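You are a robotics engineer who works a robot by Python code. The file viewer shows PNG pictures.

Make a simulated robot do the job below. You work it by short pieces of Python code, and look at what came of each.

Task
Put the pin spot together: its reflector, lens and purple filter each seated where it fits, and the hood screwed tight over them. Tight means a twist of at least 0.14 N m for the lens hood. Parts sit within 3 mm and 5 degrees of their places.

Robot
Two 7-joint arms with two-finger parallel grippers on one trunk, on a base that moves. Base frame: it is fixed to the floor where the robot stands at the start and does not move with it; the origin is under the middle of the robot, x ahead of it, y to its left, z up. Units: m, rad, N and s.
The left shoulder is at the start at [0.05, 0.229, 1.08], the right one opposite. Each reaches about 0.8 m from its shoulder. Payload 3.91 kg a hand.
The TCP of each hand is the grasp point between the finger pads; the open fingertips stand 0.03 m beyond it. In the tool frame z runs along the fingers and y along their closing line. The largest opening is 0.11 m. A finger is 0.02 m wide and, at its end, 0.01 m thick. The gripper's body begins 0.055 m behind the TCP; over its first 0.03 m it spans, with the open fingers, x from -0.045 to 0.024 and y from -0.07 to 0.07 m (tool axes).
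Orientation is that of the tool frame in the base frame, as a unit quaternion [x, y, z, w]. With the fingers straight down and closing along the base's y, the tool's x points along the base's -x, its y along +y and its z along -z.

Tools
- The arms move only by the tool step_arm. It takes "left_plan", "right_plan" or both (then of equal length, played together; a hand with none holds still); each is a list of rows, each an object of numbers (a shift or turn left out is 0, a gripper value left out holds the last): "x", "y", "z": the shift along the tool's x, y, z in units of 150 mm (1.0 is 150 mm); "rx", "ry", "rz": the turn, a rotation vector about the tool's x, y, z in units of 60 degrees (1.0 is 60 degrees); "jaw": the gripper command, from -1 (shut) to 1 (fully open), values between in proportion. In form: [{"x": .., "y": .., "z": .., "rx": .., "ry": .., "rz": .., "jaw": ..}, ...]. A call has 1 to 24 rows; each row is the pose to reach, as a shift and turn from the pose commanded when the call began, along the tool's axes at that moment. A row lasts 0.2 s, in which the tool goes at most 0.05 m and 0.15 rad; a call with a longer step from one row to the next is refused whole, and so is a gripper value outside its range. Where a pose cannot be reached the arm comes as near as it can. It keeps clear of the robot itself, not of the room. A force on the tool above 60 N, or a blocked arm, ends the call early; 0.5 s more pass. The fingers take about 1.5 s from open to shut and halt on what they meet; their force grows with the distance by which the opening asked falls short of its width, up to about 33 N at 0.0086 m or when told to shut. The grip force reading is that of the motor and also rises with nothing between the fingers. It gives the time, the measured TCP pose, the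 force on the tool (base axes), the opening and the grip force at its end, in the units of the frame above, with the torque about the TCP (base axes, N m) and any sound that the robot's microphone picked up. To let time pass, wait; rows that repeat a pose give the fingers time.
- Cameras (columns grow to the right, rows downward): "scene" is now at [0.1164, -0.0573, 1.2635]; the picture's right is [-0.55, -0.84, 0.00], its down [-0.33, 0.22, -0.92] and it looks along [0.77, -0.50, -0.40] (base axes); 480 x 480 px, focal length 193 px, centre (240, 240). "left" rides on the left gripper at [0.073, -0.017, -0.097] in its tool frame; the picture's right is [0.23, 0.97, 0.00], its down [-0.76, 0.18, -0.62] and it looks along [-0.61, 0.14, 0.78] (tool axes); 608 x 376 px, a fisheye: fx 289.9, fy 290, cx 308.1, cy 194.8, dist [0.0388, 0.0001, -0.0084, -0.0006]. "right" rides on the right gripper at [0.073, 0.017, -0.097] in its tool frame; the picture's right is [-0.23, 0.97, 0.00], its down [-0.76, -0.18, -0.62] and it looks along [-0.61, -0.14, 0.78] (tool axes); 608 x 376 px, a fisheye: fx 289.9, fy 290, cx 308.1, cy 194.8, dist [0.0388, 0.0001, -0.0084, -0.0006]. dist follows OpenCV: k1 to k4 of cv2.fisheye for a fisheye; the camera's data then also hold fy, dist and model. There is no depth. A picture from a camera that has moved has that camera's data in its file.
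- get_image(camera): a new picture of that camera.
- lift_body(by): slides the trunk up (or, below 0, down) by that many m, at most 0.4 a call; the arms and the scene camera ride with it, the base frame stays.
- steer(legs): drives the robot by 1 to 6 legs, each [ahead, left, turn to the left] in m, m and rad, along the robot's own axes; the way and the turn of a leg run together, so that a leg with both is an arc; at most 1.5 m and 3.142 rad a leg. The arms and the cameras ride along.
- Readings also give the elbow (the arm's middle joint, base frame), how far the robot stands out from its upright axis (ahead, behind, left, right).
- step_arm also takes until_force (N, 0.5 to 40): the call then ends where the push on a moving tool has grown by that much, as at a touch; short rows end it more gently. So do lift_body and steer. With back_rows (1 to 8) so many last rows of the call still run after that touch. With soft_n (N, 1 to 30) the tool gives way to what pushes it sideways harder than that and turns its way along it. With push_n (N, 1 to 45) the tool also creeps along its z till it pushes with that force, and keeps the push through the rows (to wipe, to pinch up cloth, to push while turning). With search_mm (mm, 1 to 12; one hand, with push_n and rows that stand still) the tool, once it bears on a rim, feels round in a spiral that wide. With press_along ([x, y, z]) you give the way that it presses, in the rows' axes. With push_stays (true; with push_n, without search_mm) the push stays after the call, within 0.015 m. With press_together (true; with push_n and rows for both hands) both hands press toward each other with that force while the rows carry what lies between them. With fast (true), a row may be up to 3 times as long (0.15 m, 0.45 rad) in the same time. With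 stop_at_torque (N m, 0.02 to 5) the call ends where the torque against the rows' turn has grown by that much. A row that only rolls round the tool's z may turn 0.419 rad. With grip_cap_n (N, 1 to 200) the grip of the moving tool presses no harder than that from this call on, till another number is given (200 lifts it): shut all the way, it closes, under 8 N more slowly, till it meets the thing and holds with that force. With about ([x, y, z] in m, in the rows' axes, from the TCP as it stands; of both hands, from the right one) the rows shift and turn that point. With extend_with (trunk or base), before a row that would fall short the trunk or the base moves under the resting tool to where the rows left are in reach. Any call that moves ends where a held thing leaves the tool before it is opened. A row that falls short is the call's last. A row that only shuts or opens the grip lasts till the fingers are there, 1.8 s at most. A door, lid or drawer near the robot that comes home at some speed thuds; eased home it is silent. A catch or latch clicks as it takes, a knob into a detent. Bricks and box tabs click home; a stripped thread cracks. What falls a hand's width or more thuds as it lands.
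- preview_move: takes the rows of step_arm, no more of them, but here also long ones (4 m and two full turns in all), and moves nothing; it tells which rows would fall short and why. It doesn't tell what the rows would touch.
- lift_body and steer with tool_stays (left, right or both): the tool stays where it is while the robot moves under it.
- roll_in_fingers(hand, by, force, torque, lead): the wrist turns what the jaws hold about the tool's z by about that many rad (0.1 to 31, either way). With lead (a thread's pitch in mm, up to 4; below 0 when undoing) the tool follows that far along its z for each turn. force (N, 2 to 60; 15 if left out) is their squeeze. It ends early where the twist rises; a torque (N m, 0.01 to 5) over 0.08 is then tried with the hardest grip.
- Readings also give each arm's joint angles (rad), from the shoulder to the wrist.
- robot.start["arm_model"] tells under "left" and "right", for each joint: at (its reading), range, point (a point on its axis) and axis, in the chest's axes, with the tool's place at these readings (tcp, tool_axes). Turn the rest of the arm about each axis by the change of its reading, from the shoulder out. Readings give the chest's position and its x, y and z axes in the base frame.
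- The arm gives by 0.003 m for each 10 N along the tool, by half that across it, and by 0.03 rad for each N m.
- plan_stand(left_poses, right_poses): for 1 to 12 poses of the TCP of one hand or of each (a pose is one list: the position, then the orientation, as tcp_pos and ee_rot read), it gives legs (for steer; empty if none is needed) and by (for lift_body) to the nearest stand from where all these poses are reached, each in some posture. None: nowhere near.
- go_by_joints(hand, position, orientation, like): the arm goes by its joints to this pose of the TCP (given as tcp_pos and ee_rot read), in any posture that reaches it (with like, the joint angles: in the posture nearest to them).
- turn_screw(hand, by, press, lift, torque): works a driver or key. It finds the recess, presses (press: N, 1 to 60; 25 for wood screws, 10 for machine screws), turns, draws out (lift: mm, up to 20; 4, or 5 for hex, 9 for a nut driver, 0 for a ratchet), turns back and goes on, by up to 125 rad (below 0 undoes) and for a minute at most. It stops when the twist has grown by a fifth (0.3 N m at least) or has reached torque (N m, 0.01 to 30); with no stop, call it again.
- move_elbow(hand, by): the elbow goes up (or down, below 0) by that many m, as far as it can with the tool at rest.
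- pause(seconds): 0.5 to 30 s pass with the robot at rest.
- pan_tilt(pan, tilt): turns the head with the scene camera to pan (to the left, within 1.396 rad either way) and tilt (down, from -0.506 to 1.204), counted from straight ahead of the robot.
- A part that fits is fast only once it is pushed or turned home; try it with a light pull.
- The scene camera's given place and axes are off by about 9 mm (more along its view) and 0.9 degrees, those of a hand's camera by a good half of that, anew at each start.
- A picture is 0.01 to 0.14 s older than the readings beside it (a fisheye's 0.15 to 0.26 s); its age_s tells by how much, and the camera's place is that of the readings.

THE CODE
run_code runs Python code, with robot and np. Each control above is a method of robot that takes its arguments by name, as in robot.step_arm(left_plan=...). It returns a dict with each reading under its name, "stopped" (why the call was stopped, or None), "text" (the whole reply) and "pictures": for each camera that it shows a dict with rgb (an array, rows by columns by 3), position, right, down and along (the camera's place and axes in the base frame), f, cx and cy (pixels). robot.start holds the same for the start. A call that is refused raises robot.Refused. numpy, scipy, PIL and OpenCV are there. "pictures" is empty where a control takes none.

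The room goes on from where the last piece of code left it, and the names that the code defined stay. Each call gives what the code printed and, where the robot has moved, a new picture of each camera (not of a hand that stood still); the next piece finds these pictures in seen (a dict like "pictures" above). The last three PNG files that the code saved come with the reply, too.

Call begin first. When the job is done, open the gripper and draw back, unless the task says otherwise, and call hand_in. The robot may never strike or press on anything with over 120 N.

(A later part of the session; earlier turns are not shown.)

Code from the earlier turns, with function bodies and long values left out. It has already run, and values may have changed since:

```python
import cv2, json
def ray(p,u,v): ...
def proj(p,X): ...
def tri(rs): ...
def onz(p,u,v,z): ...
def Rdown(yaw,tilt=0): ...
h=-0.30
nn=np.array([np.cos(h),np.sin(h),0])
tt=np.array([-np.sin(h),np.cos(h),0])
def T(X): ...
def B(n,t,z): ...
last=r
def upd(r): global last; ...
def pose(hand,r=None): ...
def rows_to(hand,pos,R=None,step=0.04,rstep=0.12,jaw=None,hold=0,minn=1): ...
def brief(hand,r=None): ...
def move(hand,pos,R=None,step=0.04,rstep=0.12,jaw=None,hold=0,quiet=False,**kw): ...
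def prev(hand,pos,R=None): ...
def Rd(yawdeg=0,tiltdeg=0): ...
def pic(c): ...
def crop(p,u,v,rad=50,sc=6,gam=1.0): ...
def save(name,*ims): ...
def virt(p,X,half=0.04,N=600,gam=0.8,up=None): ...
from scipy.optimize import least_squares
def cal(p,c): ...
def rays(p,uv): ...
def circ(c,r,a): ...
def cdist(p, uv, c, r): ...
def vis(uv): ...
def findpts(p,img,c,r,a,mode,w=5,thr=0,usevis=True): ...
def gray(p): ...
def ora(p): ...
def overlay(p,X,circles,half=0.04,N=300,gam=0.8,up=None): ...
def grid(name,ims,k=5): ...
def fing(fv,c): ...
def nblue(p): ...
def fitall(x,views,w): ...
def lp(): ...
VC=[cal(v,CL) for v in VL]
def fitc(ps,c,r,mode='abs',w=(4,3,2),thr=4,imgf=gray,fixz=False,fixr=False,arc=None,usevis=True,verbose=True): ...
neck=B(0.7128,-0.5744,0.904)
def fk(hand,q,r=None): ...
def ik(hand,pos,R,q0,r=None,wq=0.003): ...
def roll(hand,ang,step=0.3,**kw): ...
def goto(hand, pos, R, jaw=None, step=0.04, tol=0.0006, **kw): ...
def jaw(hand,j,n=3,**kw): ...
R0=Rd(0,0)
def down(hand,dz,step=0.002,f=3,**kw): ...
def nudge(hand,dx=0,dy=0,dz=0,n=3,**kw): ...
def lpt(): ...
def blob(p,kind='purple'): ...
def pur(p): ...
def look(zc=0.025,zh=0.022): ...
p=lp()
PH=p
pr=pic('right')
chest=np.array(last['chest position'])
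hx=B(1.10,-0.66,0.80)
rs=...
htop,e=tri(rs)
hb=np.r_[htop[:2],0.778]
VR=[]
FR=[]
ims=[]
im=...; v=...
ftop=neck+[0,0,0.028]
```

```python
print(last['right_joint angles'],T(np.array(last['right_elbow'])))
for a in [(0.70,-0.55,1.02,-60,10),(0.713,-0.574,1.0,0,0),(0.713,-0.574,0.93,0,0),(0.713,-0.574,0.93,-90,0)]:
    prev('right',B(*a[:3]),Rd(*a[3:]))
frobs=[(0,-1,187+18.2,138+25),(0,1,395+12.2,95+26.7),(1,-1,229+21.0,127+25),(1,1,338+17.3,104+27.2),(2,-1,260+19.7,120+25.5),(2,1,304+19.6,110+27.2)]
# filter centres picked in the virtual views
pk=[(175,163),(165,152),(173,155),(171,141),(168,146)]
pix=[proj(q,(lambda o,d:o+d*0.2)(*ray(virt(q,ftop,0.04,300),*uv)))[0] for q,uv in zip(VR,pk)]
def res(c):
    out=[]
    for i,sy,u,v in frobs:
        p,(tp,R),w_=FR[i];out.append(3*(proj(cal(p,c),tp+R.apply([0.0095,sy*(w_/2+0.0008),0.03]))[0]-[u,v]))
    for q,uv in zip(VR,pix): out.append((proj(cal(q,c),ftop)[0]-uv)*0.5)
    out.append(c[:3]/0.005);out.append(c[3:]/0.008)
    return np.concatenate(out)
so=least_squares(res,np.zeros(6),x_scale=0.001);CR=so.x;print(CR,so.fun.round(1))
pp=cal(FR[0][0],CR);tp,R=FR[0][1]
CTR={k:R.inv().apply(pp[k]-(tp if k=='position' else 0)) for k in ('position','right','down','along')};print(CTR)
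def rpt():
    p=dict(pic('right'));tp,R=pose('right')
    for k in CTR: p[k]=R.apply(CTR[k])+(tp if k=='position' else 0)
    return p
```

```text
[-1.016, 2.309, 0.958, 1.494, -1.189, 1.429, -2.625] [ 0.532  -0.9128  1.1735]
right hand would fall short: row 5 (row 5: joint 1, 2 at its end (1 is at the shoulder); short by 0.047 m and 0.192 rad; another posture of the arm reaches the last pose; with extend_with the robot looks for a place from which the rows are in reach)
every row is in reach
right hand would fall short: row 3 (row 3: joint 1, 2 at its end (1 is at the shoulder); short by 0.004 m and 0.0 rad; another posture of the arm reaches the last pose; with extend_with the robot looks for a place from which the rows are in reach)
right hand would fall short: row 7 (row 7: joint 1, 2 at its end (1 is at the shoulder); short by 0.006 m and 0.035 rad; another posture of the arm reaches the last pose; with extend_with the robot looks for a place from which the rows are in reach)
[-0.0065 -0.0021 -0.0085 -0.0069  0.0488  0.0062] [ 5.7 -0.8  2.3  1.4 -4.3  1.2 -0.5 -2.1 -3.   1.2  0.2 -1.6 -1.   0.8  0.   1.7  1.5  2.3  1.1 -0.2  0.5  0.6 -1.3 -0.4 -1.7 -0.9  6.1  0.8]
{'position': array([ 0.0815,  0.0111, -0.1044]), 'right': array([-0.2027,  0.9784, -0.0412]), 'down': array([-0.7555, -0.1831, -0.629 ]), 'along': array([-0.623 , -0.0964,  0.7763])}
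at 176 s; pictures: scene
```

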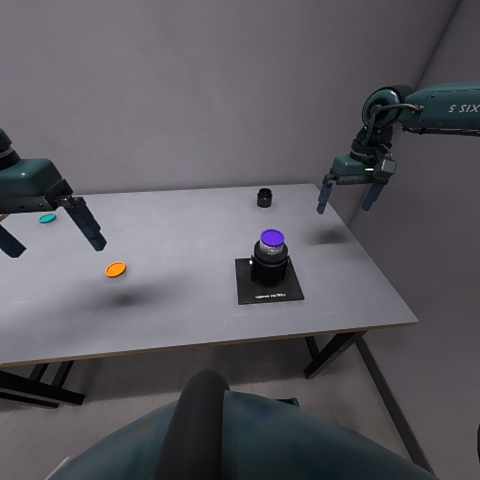

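```python
qr=np.array(last['right_joint angles'])
pos=B(0.72,-0.80,1.05)
def pathchk(hand,qa,qb):
    for f in np.linspace(0,1,7):
        p_,R_,pts=fk(hand,qa+(qb-qa)*f);print(round(f,2),'tcp',T(p_),'elbow',T(pts[3]),'wrist',T(pts[5]))
for q0 in ([1.6,0.9,1.5,1.8,1.4,1.6,1.8],[1.2,1.1,0.5,1.8,-1.0,1.6,-2.2],[1.0,1.3,0.0,1.8,-1.3,1.6,-2.5],[1.6,0.9,-1.5,1.8,-1.4,1.6,-1.8]):
    q,e=ik('right',pos,R0,np.array(q0));print(q.round(2),round(e,4),T(fk('right',q)[2][3]))
    q,e=ik('right',neck+[0,0,0.03],R0,q);print('   at body',q.round(2),round(e,4),T(fk('right',q)[2][3]))
print(last['left_joint angles'])
```

```text
[ 2.58 -0.35  2.38  1.7   0.65  1.28  2.34] 0.0002 [ 0.5085 -0.5985  1.3105]
   at body [ 2.2  -0.35  2.52  1.41  0.96  1.55  2.52] 0.1455 [ 0.5869 -0.5968  1.2289]
[ 1.9   1.08 -1.44  1.71 -1.35  1.96 -2.47] 0.0003 [ 0.4917 -0.9568  1.1224]
   at body [ 1.69  0.61 -1.53  1.87 -1.45  1.65 -1.88] 0.0 [ 0.6029 -0.8531  1.0987]
[ 1.9   1.08 -1.44  1.71 -1.35  1.96 -2.47] 0.0003 [ 0.4917 -0.9568  1.1224]
   at body [ 1.69  0.61 -1.53  1.87 -1.45  1.65 -1.88] 0.0 [ 0.6029 -0.8531  1.0987]
[ 1.9   1.08 -1.45  1.7  -1.35  1.96 -2.47] 0.0001 [ 0.4917 -0.9567  1.1228]
   at body [ 1.69  0.61 -1.53  1.87 -1.45  1.65 -1.88] 0.0 [ 0.6028 -0.8531  1.0992]
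[1.855, 1.038, -1.417, 2.058, -1.248, 1.854, -2.061]
at 176 s; pictures: none, as the robot has not moved
```

```python
pos=B(0.74,-0.80,1.02)
qg,e=ik('right',pos,R0,np.array([1.7,1.0,-1.5,1.7,-1.4,1.7,-2.3]));print(qg,e)
pathchk('right',qr,qg)
```

```text
[ 1.829   1.0622 -1.4601  1.6713 -1.4049  1.8906 -2.5021] 1.5050943361641612e-05
0.0 tcp [ 0.8    -0.7795  0.9484] elbow [ 0.5321 -0.9108  1.1738] wrist [ 0.8003 -0.7797  1.1384]
0.17 tcp [ 0.7463 -0.923   1.0121] elbow [ 0.4384 -0.9542  1.2007] wrist [ 0.735  -0.9051  1.2009]
0.33 tcp [ 0.6771 -0.9975  1.0083] elbow [ 0.3648 -0.9849  1.1669] wrist [ 0.6636 -0.9956  1.1978]
0.5 tcp [ 0.6524 -0.9955  0.9647] elbow [ 0.3439 -1.0004  1.1031] wrist [ 0.6394 -1.0262  1.1518]
0.67 tcp [ 0.678  -0.937   0.9391] elbow [ 0.3798 -0.9995  1.0536] wrist [ 0.6727 -0.991   1.1212]
0.83 tcp [ 0.7175 -0.8593  0.9603] elbow [ 0.4463 -0.9831  1.0538] wrist [ 0.7221 -0.9052  1.1446]
1.0 tcp [ 0.74 -0.8   1.02] elbow [ 0.5005 -0.9535  1.1126] wrist [ 0.7399 -0.8     1.21  ]
at 176 s; pictures: none, as the robot has not moved
```

```python
move('right',B(0.70,-0.93,1.03),R0)
r=upd(robot.steer(legs=[[0,0.12,0]]));print(r['stopped'],r['robot x, y, heading'])
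qr=np.array(last['right_joint angles']);pos=B(0.70,-0.80,1.0)
qg,e=ik('right',pos,R0,np.array([1.7,1.0,-1.5,1.7,-1.4,1.7,-2.3]));print(qr,qg,e)
pathchk('right',qr,qg)
```

```text
right T [ 0.6997 -0.9308  1.0285] zax [ 0.0043 -0.0014 -1.    ] yaw 0.2 F [-0.5  0.7 -0.6] Tq [-0.06  0.02  0.02] w 0.1097 gf 0.1 stop None []
None [0.1772, -0.4132, -0.3]
[-0.621  1.883  0.867  1.581 -1.314  1.782 -2.896] [ 1.7972  1.3434 -1.4564  1.6514 -1.4892  1.9    -2.8204] 3.192650292749967e-05
0.0 tcp [ 0.7011 -0.8108  1.0291] elbow [ 0.4127 -0.8632  1.1508] wrist [ 0.7006 -0.81    1.2191]
0.17 tcp [ 0.6653 -0.8567  1.0281] elbow [ 0.3724 -0.8731  1.1408] wrist [ 0.6624 -0.8566  1.2181]
0.33 tcp [ 0.6424 -0.8768  1.0085] elbow [ 0.35   -0.8797  1.1148] wrist [ 0.6388 -0.8868  1.1982]
0.5 tcp [ 0.6408 -0.872   0.9844] elbow [ 0.3502 -0.8826  1.0859] wrist [ 0.6376 -0.8936  1.1731]
0.67 tcp [ 0.657  -0.8494  0.9707] elbow [ 0.3697 -0.8818  1.0672] wrist [ 0.656  -0.8766  1.1587]
0.83 tcp [ 0.6805 -0.8212  0.9757] elbow [ 0.3989 -0.8775  1.0682] wrist [ 0.6814 -0.8416  1.1646]
1.0 tcp [ 0.7 -0.8  1. ] elbow [ 0.4248 -0.8705  1.0915] wrist [ 0.6999 -0.7999  1.19  ]
at 180 s; pictures: scene, right, left
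```

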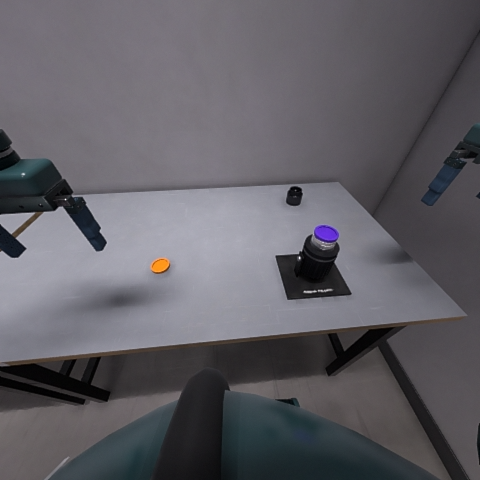

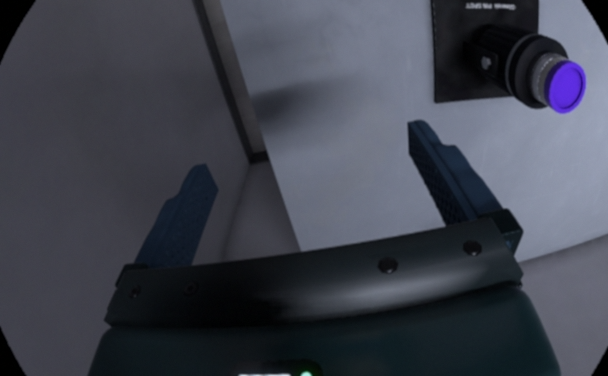

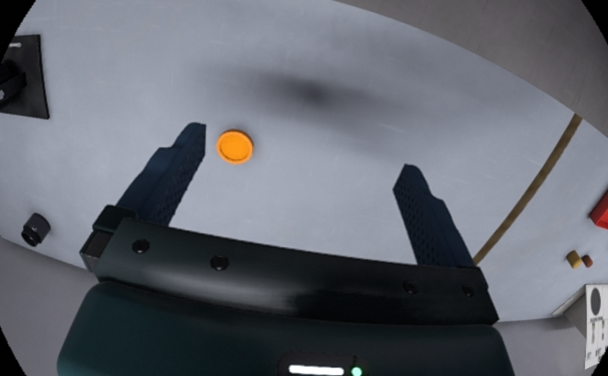

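```python
def brief(hand,r=None):
    r=r or last
    p,R=pose(hand,r)
    extra=[l for l in r['text'].split('\n') if ('short' in l or 'sound' in l or 'heard' in l or 'microphone' in l)]
    print(hand,'T',T(p),'zax',T(R.apply([0,0,1])),'yaw',round(float(np.degrees(np.arctan2(-R.apply([1,0,0])[1],-R.apply([1,0,0])[0])-h)),1),'F',T(np.array(r[hand+'_wrist_force'])).round(1),'Tq',T(np.array(r[hand+'_wrist_torque'])).round(2),'w',r[hand+'_grip_width'],'gf',r[hand+'_grip_force'],'stop',r['stopped'],extra)
r=upd(robot.go_by_joints(hand='right',position=[float(a) for a in pos],orientation=[float(a) for a in R0.as_quat()],like=[float(a) for a in qg]));brief('right');print(r['right_joint angles'])
move('right',B(0.70,-0.66,1.04),R0)
r=upd(robot.steer(legs=[[0,-0.125,0]]));print(r['stopped'],r['robot x, y, heading'])
VR2=[]
for (n_,t_,z_,yw,tl) in [(0.69,-0.575,1.01,0,0),(0.70,-0.55,1.02,-60,10),(0.74,-0.56,1.02,-120,0),(0.713,-0.575,0.985,0,0)]:
    move('right',B(n_,t_,z_),Rd(yw,tl),hold=3)
    VR2.append(pic('right'))
print(last['right_joint angles'],T(np.array(last['right_elbow'])))
grid('b.png',[overlay(q,ftop,[(ftop,0.025)],N=300) for q in VR2],4)
```

```text
right T [ 0.7014 -0.8008  1.0024] zax [ 0.0017  0.0023 -1.    ] yaw 0.2 F [ 0.4  0.8 -0.7] Tq [-0.04  0.06  0.  ] w 0.1097 gf 0.0 stop None []
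[1.682, 1.34, -1.328, 1.651, -1.513, 1.915, -2.824]
right T [ 0.6994 -0.6598  1.0379] zax [ 0.0006 -0.004  -1.    ] yaw -0.5 F [-0.4  1.1  0.3] Tq [ 0.04 -0.02 -0.01] w 0.1097 gf 0.1 stop None []
None [0.1404, -0.53, -0.303]
right T [ 0.6891 -0.5754  1.0096] zax [-0.0003  0.002  -1.    ] yaw 0.1 F [-0.2 -0.2  0.6] Tq [ 0.01  0.   -0.03] w 0.1097 gf 0.1 stop None []
right T [ 0.7    -0.5496  1.021 ] zax [ 0.0927 -0.1515 -0.9841] yaw -59.8 F [-0.7  0.4  0.1] Tq [ 0.01 -0.01  0.02] w 0.1097 gf 0.1 stop None []
right T [ 0.7407 -0.56    1.0198] zax [-0.0041  0.0019 -1.    ] yaw -120.4 F [0.4 0.2 0.4] Tq [-0.03 -0.01  0.03] w 0.1097 gf 0.0 stop None []
right T [ 0.7122 -0.5764  0.9866] zax [ 0.  0. -1.] yaw 0.4 F [-0.3 -0.3  0. ] Tq [ 0.01  0.03 -0.01] w 0.1097 gf 0.1 stop None []
[1.796, 0.585, -1.515, 1.819, -1.344, 1.698, -1.897] [ 0.5982 -0.8519  1.1319]
at 200 s; pictures: scene, right, left, b.png
```

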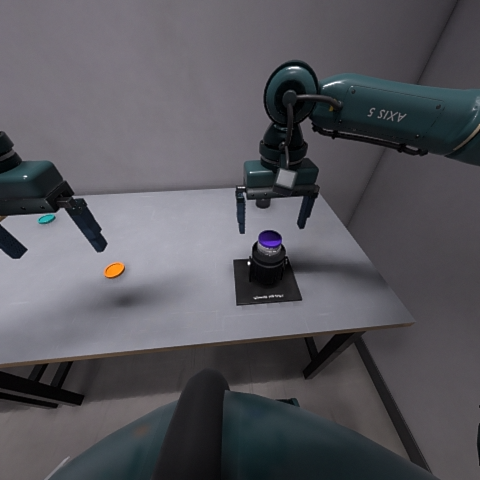

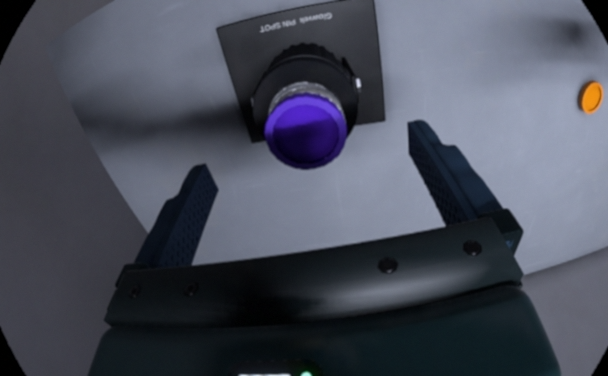

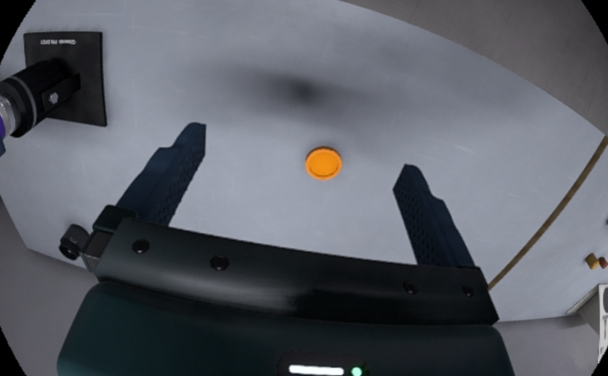

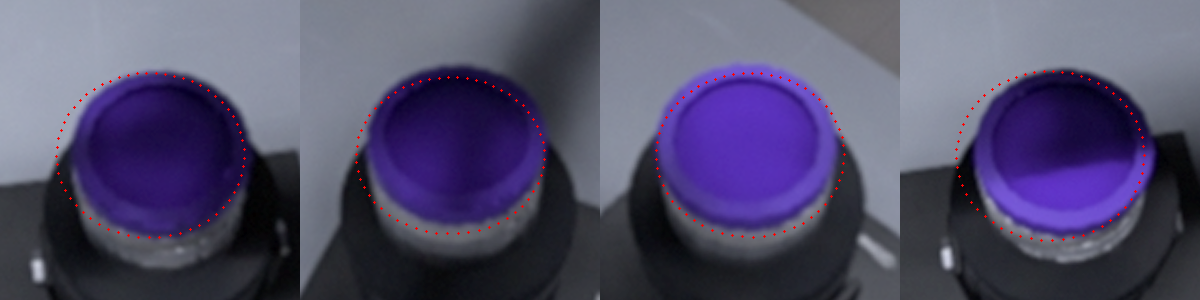

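```python
pk2=[(160,148),(158,139),(146,139),(165,146)]
pix2=[proj(q,(lambda o,d:o+d*0.2)(*ray(virt(q,ftop,0.04,300),*uv)))[0] for q,uv in zip(VR2,pk2)]
def res(y):
    c=y[:6];out=[]
    for i,sy,u,v in frobs:
        p,(tp,R),w_=FR[i];out.append(3*(proj(cal(p,c),tp+R.apply([0.0095,sy*(w_/2+0.0008),0.03]))[0]-[u,v]))
    for q,uv in zip(VR2,pix2): out.append((proj(cal(q,c),ftop+y[6:9])[0]-uv)*0.7)
    out.append(c[:3]/0.005);out.append(c[3:]/0.008);out.append(y[6:9]/[0.003,0.003,0.0015])
    return np.concatenate(out)
so=least_squares(res,np.zeros(9),x_scale=0.001);CR=so.x[:6];print(CR,T(so.x[6:9]),so.fun.round(1))
pp=cal(FR[0][0],CR);tp,R=FR[0][1]
CTR={k:R.inv().apply(pp[k]-(tp if k=='position' else 0)) for k in ('position','right','down','along')};print(CTR)
p=rpt();tp,R=pose('right')
cR,rr=fitc([p],ftop-tt*0.003,0.025,'down',imgf=lambda p:np.minimum(pur(p),30),arc=(-1.7,1.7),fixz=True,usevis=False)
move('right',B(0.74,-0.70,1.04),R0)
r=upd(robot.steer(legs=[[0.075,0,0]]));print(r['stopped'],r['robot x, y, heading'],T(np.array(r['chest position'])))
prev('right',B(1.03,-0.642,0.88),Rd(0,30))
prev('right',B(1.058,-0.642,0.818),Rd(0,30))
```

```text
[-0.0047 -0.0005 -0.0082  0.0041  0.0372  0.0028] [ 0.0003 -0.0014 -0.0024] [ 6.7 -0.8  3.1  1.5 -4.2  1.2 -0.6 -2.1 -3.2  1.3 -0.1 -1.6 -1.9  1.4 -1.4  0.1 -2.5 -0.8  0.9  1.5 -0.9 -0.1 -1.6  0.5  4.6  0.4 -0.  -0.5 -1.6]
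{'position': array([ 0.0796,  0.0126, -0.1052]), 'right': array([-0.2075,  0.9778, -0.0302]), 'down': array([-0.763 , -0.1811, -0.6205]), 'along': array([-0.6121, -0.1057,  0.7836])}
fit [ 0.7104 -0.5762  0.932 ] r 0.0254 med 0.29 n 37
right T [ 0.7412 -0.699   1.0386] zax [ 0.  0. -1.] yaw -0.2 F [0.1 0.4 0. ] Tq [0.03 0.02 0.  ] w 0.1097 gf 0.0 stop None []
None [0.2112, -0.5522, -0.302] [ 0.3649 -0.4674  1.0716]
every row is in reach
every row is in reach
at 202 s; pictures: scene, right, left
```

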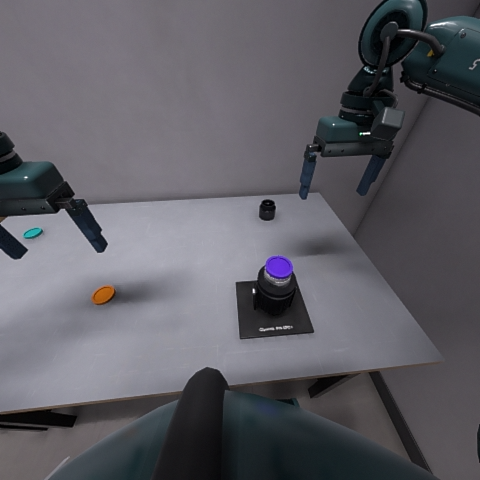

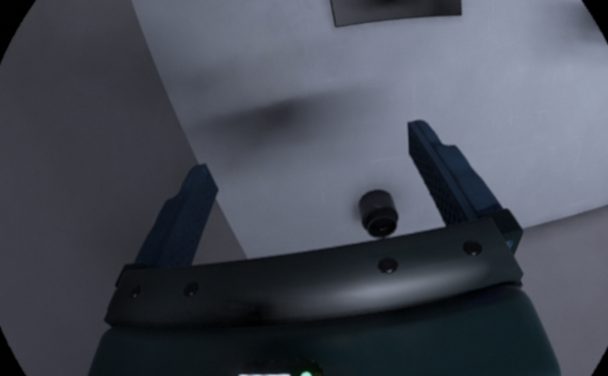

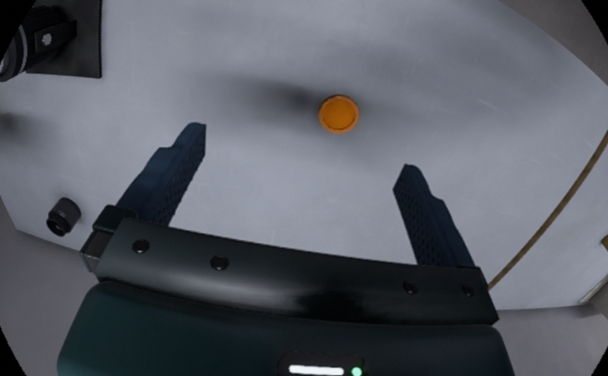

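```python
for fv in FR:
    pp,(tp,R),_=fv;print(R.inv().apply(pp['position']-tp),R.inv().apply(pp['along']))
pp,(tp,R),_=FR[0]
nomR=dict(pp);nomR['position']=np.array([0.073,0.017,-0.097])
for k in ('right','down','along'): nomR[k]=R.inv().apply(pp[k])
def res(y):
    c=y[:6];out=[]
    for i,sy,u,v in frobs:
        w_=FR[i][2];out.append(3*(proj(cal(nomR,c),np.array([0.0095,sy*(w_/2+0.0008),0.03]))[0]-[u,v]))
    for q,uv in zip(VR2,pix2): out.append((proj(cal(q,c),ftop+y[6:9])[0]-uv)*0.7)
    out.append(c[:3]/0.005);out.append(c[3:]/0.008);out.append(y[6:9]/[0.003,0.003,0.0015])
    return np.concatenate(out)
so=least_squares(res,np.zeros(9),x_scale=0.001);CR=so.x[:6];print(CR,T(so.x[6:9]),so.fun.round(1))
pp=cal(nomR,CR);CTR={k:pp[k] for k in ('position','right','down','along')};print(CTR)
def armclear(hand='right'):
    pts=fk(hand,np.array(last[hand+'_joint angles']))[2]
    seg=np.vstack([np.linspace(pts[1],pts[3],20),np.linspace(pts[3],pts[5],20)])
    d=np.linalg.norm(seg-(neck+[0,0,0.015]),axis=1).min()
    print('elbow',T(pts[3]),'wrist',T(pts[5]),'axis to stack',round(d,3))
move('right',B(0.95,-0.67,0.96),Rd(0,20));armclear()
move('right',B(1.02,-0.645,0.89),Rd(0,28),step=0.025,hold=2);armclear()
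p=rpt()
hb=B(1.064,-0.642,0.778)
save('a.png',overlay(p,hb+[0,0,0.03],[(hb,0.029),(hb+[0,0,0.042],0.029),(hb+[0,0,0.059],0.0235)],half=0.06,N=700,gam=0.5))
```

```text
[ 0.0732  0.0159 -0.0991] [-0.6072 -0.1428  0.7816]
[ 0.0714  0.0174 -0.0965] [-0.6075 -0.142   0.7815]
[ 0.0715  0.0173 -0.0965] [-0.6075 -0.142   0.7815]
[ 0.0018 -0.0002 -0.0084 -0.0001 -0.0007 -0.0048] [-0.0006 -0.0019 -0.0007] [ 0.4 -0.7  0.3  0.6  0.4  0.9 -0.1 -1.  -1.   1.2  0.4 -1.1 -0.9  0.4 -0.4  0.1 -0.7 -0.4  0.7  0.4  0.4 -0.  -1.7 -0.  -0.1 -0.6 -0.4 -0.6 -0.4]
{'position': array([ 0.0778,  0.02  , -0.1034]), 'right': array([-0.2248,  0.9744,  0.0042]), 'down': array([-0.7621, -0.1732, -0.6239]), 'along': array([-0.6072, -0.1435,  0.7815])}
right T [ 0.95   -0.6699  0.9607] zax [ 0.342   0.0046 -0.9397] yaw 0.2 F [-0.4 -0.1  0.2] Tq [ 0.05 -0.06 -0.03] w 0.1097 gf 0.1 stop None []
elbow [ 0.6662 -0.8756  1.1054] wrist [ 0.885  -0.6719  1.1378] axis to stack 0.283
right T [ 1.0198 -0.646   0.8894] zax [ 0.4703 -0.0075 -0.8825] yaw 0.1 F [ 0.8  0.5 -0.8] Tq [-0.    0.01  0.03] w 0.1097 gf 0.0 stop None []
elbow [ 0.6947 -0.831   1.0696] wrist [ 0.9308 -0.6454  1.0565] axis to stack 0.238
at 205 s; pictures: scene, right, a.png
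```

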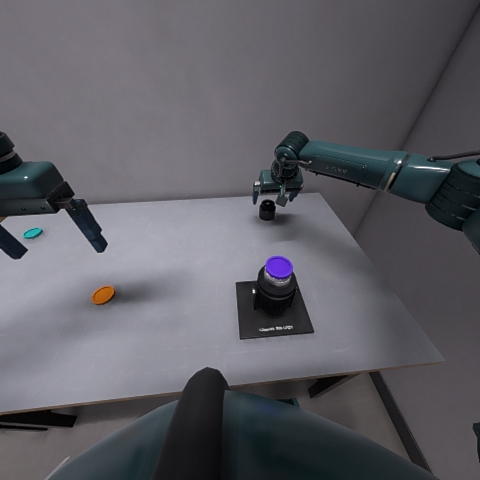

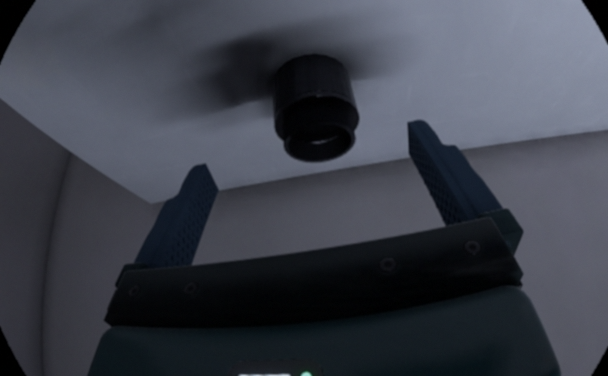

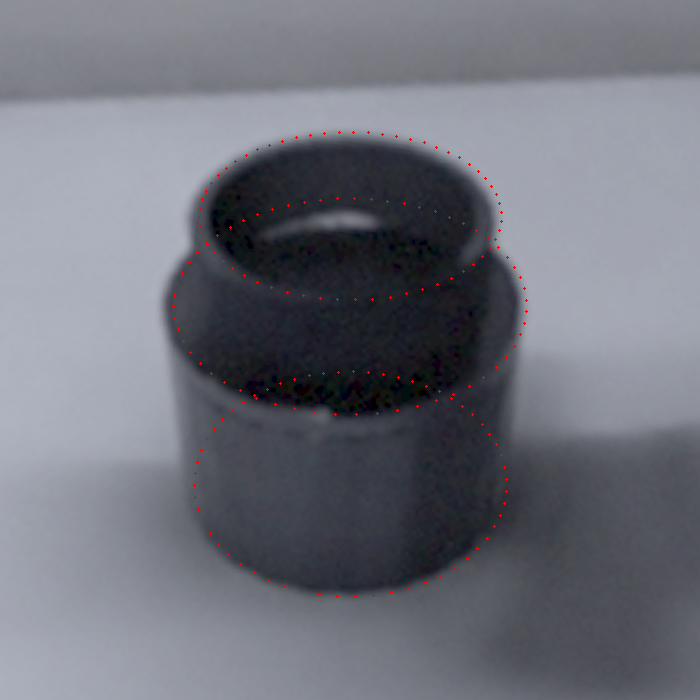

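```python
Rg=Rd(0,28);zg=Rg.apply([0,0,1])
hb=B(1.063,-0.641,0.778)
gp=hb+[0,0,0.030]-0.012*zg
move('right',gp-0.04*zg,Rg,step=0.02,jaw=0.8)
move('right',gp,Rg,step=0.008,hold=2,until_force=6);armclear()
p=rpt()
save('a.png',overlay(p,hb+[0,0,0.03],[(hb,0.029),(hb+[0,0,0.042],0.029),(hb+[0,0,0.059],0.0235)],half=0.06,N=700,gam=0.5))
```

```text
right T [ 1.0392 -0.6415  0.8546] zax [ 0.4686  0.0022 -0.8834] yaw -0.0 F [-1.1  0.1  0.3] Tq [ 0.03 -0.    0.01] w 0.0992 gf 0.0 stop None []
right T [ 1.0554 -0.6412  0.8187] zax [ 0.4686  0.0022 -0.8834] yaw -0.0 F [-0.4 -0.2  0.5] Tq [ 0.    0.   -0.02] w 0.0992 gf 0.0 stop None []
elbow [ 0.7092 -0.787   1.0318] wrist [ 0.9678 -0.6411  0.9849] axis to stack 0.206
at 208 s; pictures: scene, right, a.png
```

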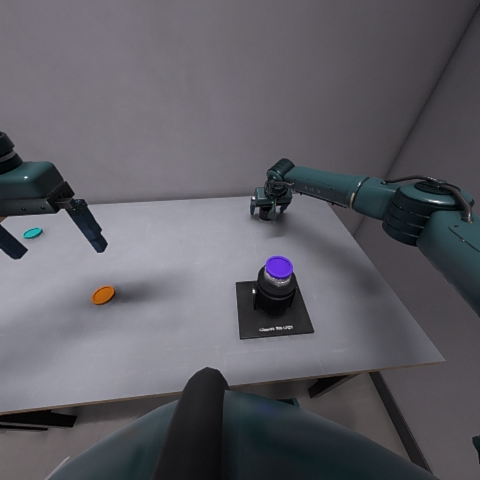

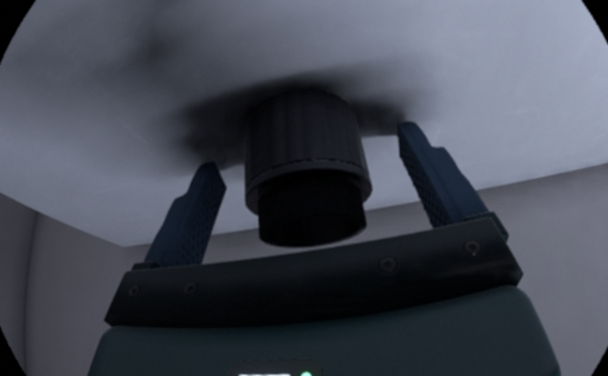

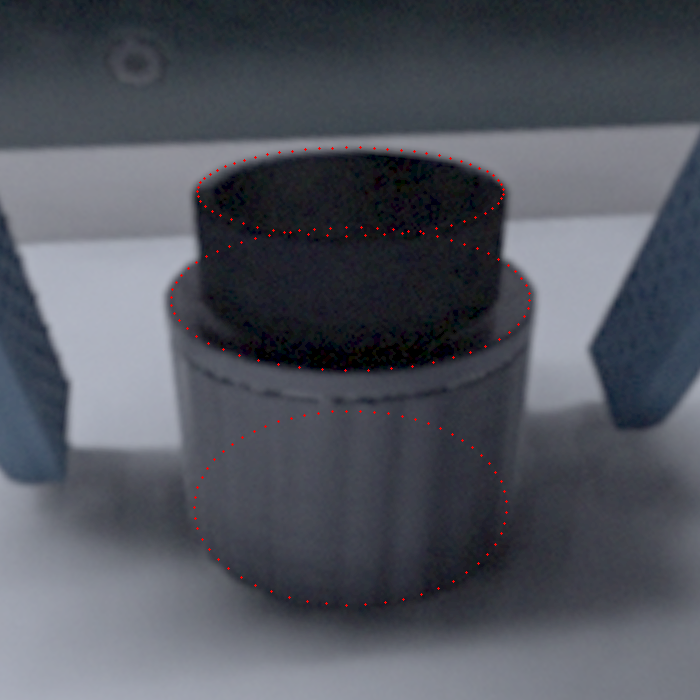

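```python
jaw('right',0.2)
jaw('right',-1,grip_cap_n=15)
g0=pose('right')[0].copy()
move('right',g0+[0,0,0.03],Rg,step=0.01)
dest=B(0.90,-0.76,0.778);dxy=dest-hb
move('right',g0+dxy+[0,0,0.03],Rg,step=0.025);armclear()
move('right',g0+dxy+[0,0,0.008],Rg,step=0.008)
move('right',g0+dxy+[0,0,-0.006],Rg,step=0.001,until_force=3)
p=rpt()
save('a.png',overlay(p,dest+[0,0,0.03],[(dest,0.029),(dest+[0,0,0.042],0.029),(dest+[0,0,0.059],0.0235)],half=0.06,N=700,gam=0.5))
```

```text
right T [ 1.0569 -0.6408  0.8171] zax [ 0.4686  0.0022 -0.8834] yaw -0.0 F [-0.2  0.4  0.1] Tq [ 0.01 -0.01  0.01] w 0.0656 gf 0.1 stop None []
right T [ 1.0568 -0.6406  0.8172] zax [ 0.4724  0.0027 -0.8814] yaw -0.1 F [ 0.4 -0.2  0.1] Tq [-0.02  0.02 -0.01] w 0.0589 gf 12.9 stop None []
right T [ 1.0575 -0.6404  0.8494] zax [ 0.4711 -0.0019 -0.8821] yaw -0.1 F [ 0.  -0.1 -1. ] Tq [ 0.   -0.01 -0.01] w 0.0589 gf 12.8 stop None []
right T [ 0.8943 -0.7612  0.8466] zax [ 0.4652  0.0016 -0.8852] yaw -0.0 F [ 0.8 -0.3 -0.5] Tq [-0.01  0.01  0.  ] w 0.0589 gf 13.0 stop None []
elbow [ 0.5828 -0.9568  1.0615] wrist [ 0.8058 -0.7606  1.0157] axis to stack 0.229
right T [ 0.8933 -0.7585  0.8259] zax [ 0.4711 -0.0019 -0.8821] yaw -0.1 F [-0.1  0.3 -0.4] Tq [ 0.01 -0.02 -0.01] w 0.0589 gf 13.0 stop None []
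right T [ 0.8919 -0.7609  0.8178] zax [ 0.4726  0.0003 -0.8813] yaw -0.1 F [ 1.2 -0.2  0.4] Tq [0.01 0.03 0.  ] w 0.0589 gf 13.1 stop stopped in row 10 (right hand): the force on the tool changed by as much as was asked; the commanded pose now lies on the row's line, as far along as the tool got []
at 218 s; pictures: scene, right, a.png
```

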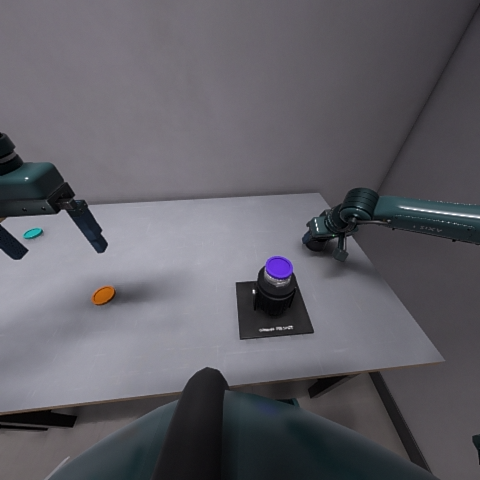

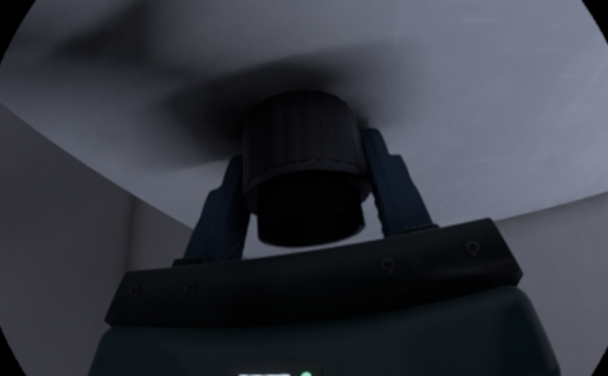

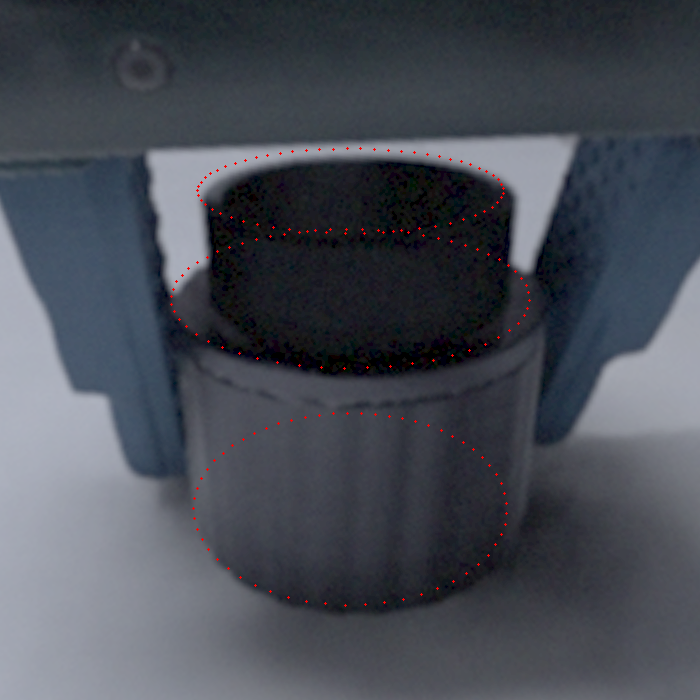

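```python
jaw('right',0.7)
tp,R=pose('right')
move('right',tp-0.06*zg+[0,0,0.01],Rg,step=0.015)
move('right',B(0.899,-0.761,0.895),R0,hold=3)
p=rpt()
ht=B(0.899,-0.761,0.837)
c,rr=fitc([p],ht,0.0238,'up',arc=(-1.2,1.2),fixz=True,fixr=True,usevis=False)
hb2=np.r_[c[:2],0.778]
save('a.png',overlay(p,hb2+[0,0,0.04],[(hb2,0.0298),(hb2+[0,0,0.042],0.0298),(hb2+[0,0,0.059],0.0238)],half=0.06,N=700,gam=0.45))
```

```text
right T [ 0.8932 -0.761   0.8182] zax [ 0.4726  0.0003 -0.8813] yaw -0.1 F [ 0.3 -0.5  0.1] Tq [ 0.01 -0.01 -0.02] w 0.0937 gf 0.0 stop None []
right T [ 0.8639 -0.7605  0.8822] zax [ 0.4669  0.0019 -0.8843] yaw -0.0 F [-0.2  0.6 -0.5] Tq [-0.02  0.    0.03] w 0.0937 gf 0.0 stop None []
right T [ 0.8994 -0.7603  0.8933] zax [-0.0017 -0.0023 -1.    ] yaw 0.2 F [1.  0.9 0.1] Tq [-0.04 -0.02  0.01] w 0.0937 gf 0.0 stop None []
fit [ 0.8959 -0.7593  0.837 ] r 0.0238 med 0.1 n 34
at 222 s; pictures: scene, right, a.png
```

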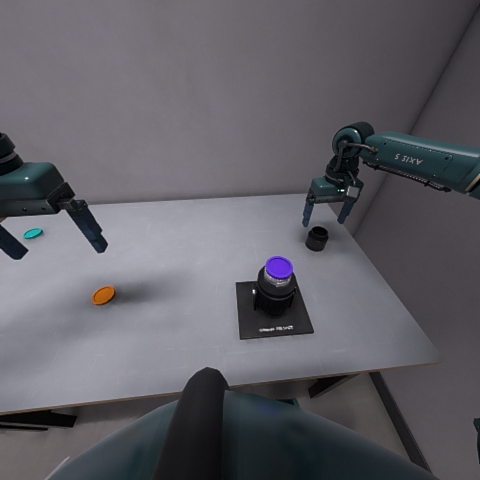

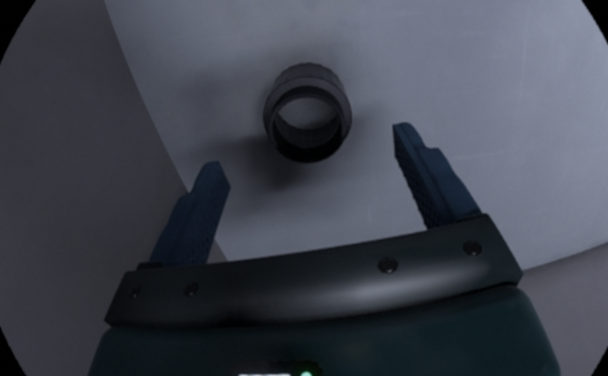

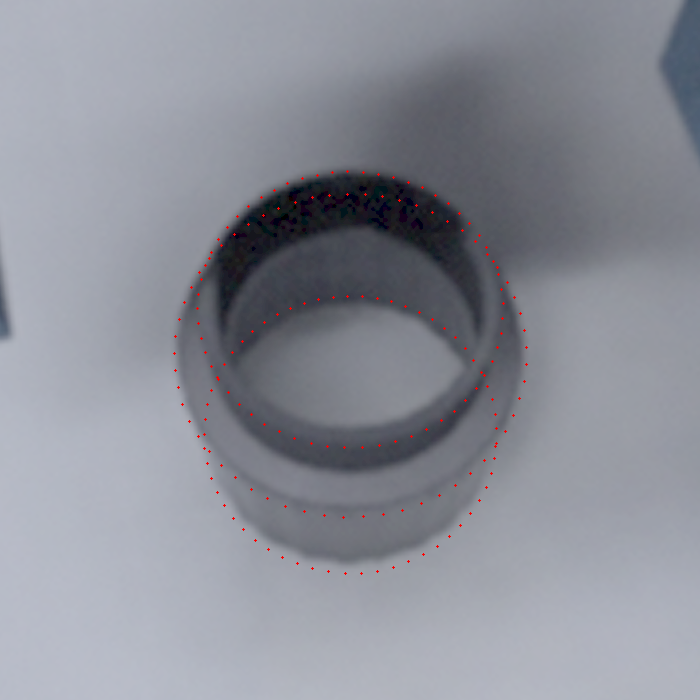

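```python
move('right',B(0.8975,-0.7595,0.895),Rd(-90,0),hold=1)
move('right',B(0.8975,-0.7595,0.819),Rd(-90,0),step=0.01,hold=2,until_force=6)
jaw('right',0.25)
jaw('right',-1,grip_cap_n=8)
jaw('right',0.5)
roll('right',np.radians(-90),step=0.2);brief('right')
jaw('right',0.25)
jaw('right',-1,grip_cap_n=18)
gH=pose('right')[0].copy()
p=rpt();tp,R=pose('right');hb2=np.r_[tp[:2],0.778]
save('a.png',overlay(p,hb2+[0,0,0.04],[(hb2,0.0295),(hb2+[0,0,0.042],0.0295),(hb2+[0,0,0.059],0.0235)],half=0.06,N=700,gam=0.45))
```

```text
right T [ 0.8977 -0.7597  0.8958] zax [-0.0024 -0.0032 -1.    ] yaw -90.1 F [ 0.3 -0.1 -0.3] Tq [-0.01 -0.01 -0.02] w 0.0937 gf 0.1 stop None []
right T [ 0.8981 -0.7577  0.8183] zax [ 0.0012  0.0016 -1.    ] yaw -89.9 F [-0.5 -0.1  0.8] Tq [ 0.   -0.01  0.  ] w 0.0937 gf 0.0 stop None []
right T [ 0.8981 -0.7577  0.8184] zax [ 0.0012  0.0016 -1.    ] yaw -89.9 F [-0.5 -0.5  0. ] Tq [0.02 0.02 0.01] w 0.0689 gf 0.1 stop None []
right T [ 0.8981 -0.7577  0.8184] zax [ 0.0016 -0.0012 -1.    ] yaw -89.9 F [-0.2  0.   0.1] Tq [ 0.01 -0.01 -0.04] w 0.0588 gf 7.6 stop None []
right T [ 0.8981 -0.7576  0.8184] zax [ 0.0016 -0.0012 -1.    ] yaw -89.9 F [ 0.7 -0.1  0.3] Tq [ 0.02 -0.04  0.03] w 0.0828 gf 0.0 stop None []
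right T [ 0.899  -0.7587  0.8201] zax [ 0.0014  0.0043 -1.    ] yaw 0.4 F [0.3 0.4 0.7] Tq [-0.01 -0.    0.02] w 0.0828 gf 0.2 stop None []
right T [ 0.899  -0.7587  0.82  ] zax [ 0.0011  0.0062 -1.    ] yaw -0.1 F [ 0.2 -0.4  0.5] Tq [ 0.01 -0.01  0.  ] w 0.071 gf 0.1 stop None []
right T [ 0.899  -0.7587  0.82  ] zax [ 0.0011  0.0062 -1.    ] yaw -0.1 F [ 0.2 -0.6 -0.9] Tq [ 0.02 -0.02 -0.01] w 0.0588 gf 15.8 stop None []
at 239 s; pictures: scene, right, a.png
```

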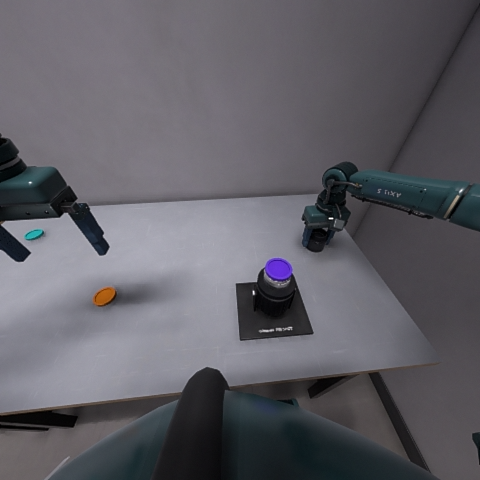

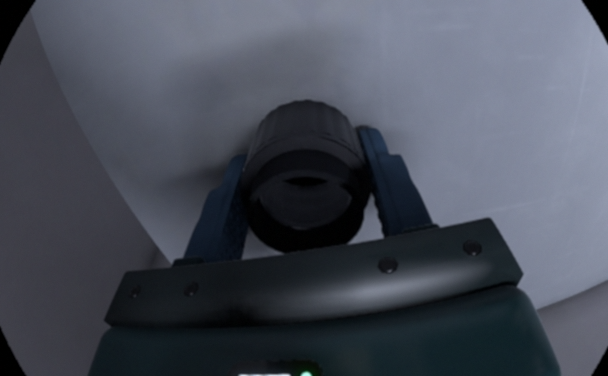

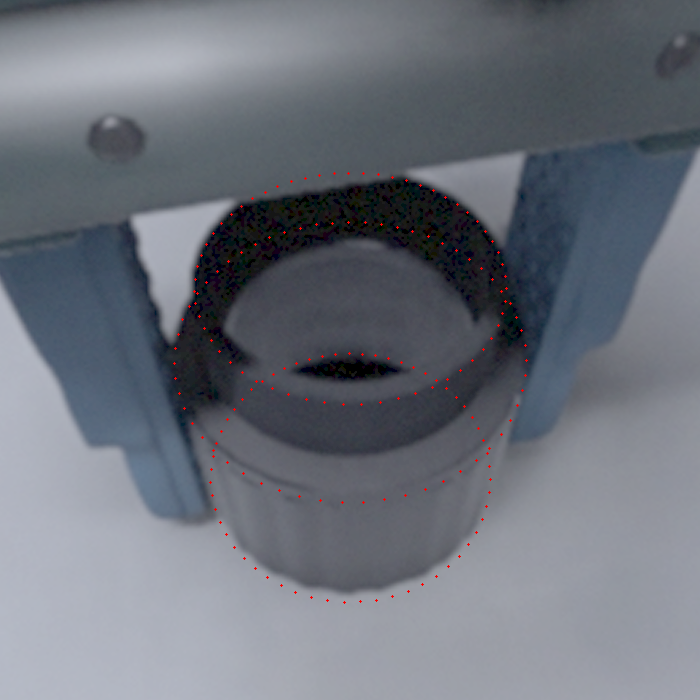

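```python
move('right',gH+[0,0,0.03],R0,step=0.01)
move('right',B(0.84,-0.74,1.01),R0)
r=upd(robot.steer(legs=[[-0.07,0,0]]));print(r['stopped'],r['robot x, y, heading'],T(np.array(r['chest position'])))
move('right',B(0.712,-0.576,1.005),R0,step=0.03,hold=2)
print(last['left_joint angles']);brief('left')
for a in [(0.713,-0.43,0.935,-90,52),(0.67,-0.44,0.935,-72,52),(0.64,-0.45,0.935,-60,52)]:
    prev('left',B(*a[:3]),Rd(*a[3:]))
```

```text
right T [ 0.899  -0.7586  0.8501] zax [ 0.0026 -0.0037 -1.    ] yaw 0.1 F [-0.4 -1.  -1.5] Tq [-0.    0.01  0.02] w 0.0588 gf 16.2 stop None []
right T [ 0.8392 -0.7405  1.0091] zax [ 0.0026 -0.0037 -1.    ] yaw 0.1 F [1.9 0.2 0. ] Tq [0.01 0.   0.01] w 0.0588 gf 16.0 stop None []
None [0.1461, -0.5317, -0.307] [ 0.2957 -0.467   1.081 ]
right T [ 0.712  -0.577   1.0053] zax [-0.0023  0.0017 -1.    ] yaw -0.1 F [-1.2 -1.  -1.4] Tq [ 0.02 -0.   -0.02] w 0.0588 gf 15.9 stop None []
[1.834, 1.047, -1.429, 2.073, -1.271, 1.833, -2.061]
left T [ 0.6656 -0.2238  1.019 ] zax [-0.0029  0.0056 -1.    ] yaw 0.2 F [ 0.4 -0.8  0.1] Tq [-0.02 -0.02  0.01] w 0.1101 gf 0.1 stop None []
left hand would fall short: row 6, 7, 8 (row 6: joint 7 at its end (1 is at the shoulder); short by 0.014 m and 0.122 rad; another posture of the arm reaches the last pose; with extend_with the robot looks for a place from which the rows are in reach)
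every row is in reach
every row is in reach
at 245 s; pictures: scene, right, left
```

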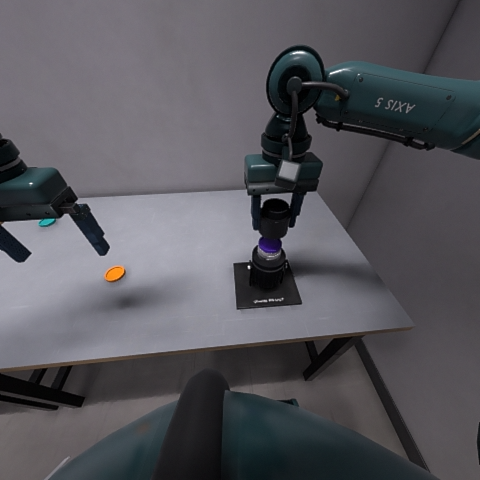

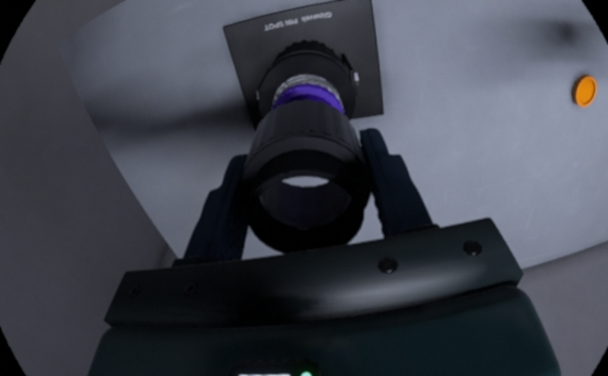

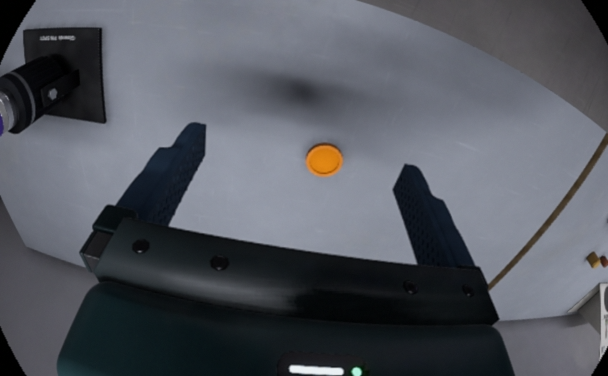

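```python
move('left',B(0.66,-0.38,0.96),Rd(-72,52))
move('left',B(0.675,-0.435,0.935),Rd(-72,52),step=0.02,hold=2)
move('right',B(0.712,-0.576,0.980),R0,step=0.008,hold=3)
def look2(zc=0.035):
    pl=lp();p=rpt();tp,R=pose('right');b=tp+R.apply([0,0,0.041])
    v=virt(pl,neck+[0,0,zc],0.05,800,gam=0.55)
    save('a.png',v['rgb'],overlay(p,b,[(b,0.0295),(np.r_[b[:2],0.932],0.025),(np.r_[b[:2],0.8935],0.037)],N=800,half=0.05,gam=0.5))
    return pl,p,v
pl,p,v=look2()
print(T(v['right']))
```

```text
left T [ 0.6584 -0.3694  0.9649] zax [ 0.284  -0.6934 -0.6622] yaw -63.3 F [0.9 0.3 0.7] Tq [-0.04 -0.    0.01] w 0.1101 gf 0.1 stop None ['left hand out of reach, approached as far as the arm can: row 13 (row 13: joint 7 at its end (1 is at the shoulder); short by 0.011 m and 0.14 rad)']
left T [ 0.6774 -0.4362  0.9345] zax [ 0.2453 -0.744  -0.6215] yaw -72.2 F [ 0.6  0.1 -0.5] Tq [-0.02  0.02  0.  ] w 0.1101 gf 0.1 stop None []
right T [ 0.7126 -0.577   0.9799] zax [-0.0003  0.002  -1.    ] yaw 0.1 F [-0.1 -0.3 -1.8] Tq [-0.01 -0.01 -0.01] w 0.0588 gf 15.9 stop None []
[-0.9455 -0.3257  0.    ]
at 251 s; pictures: scene, right, left, a.png
```

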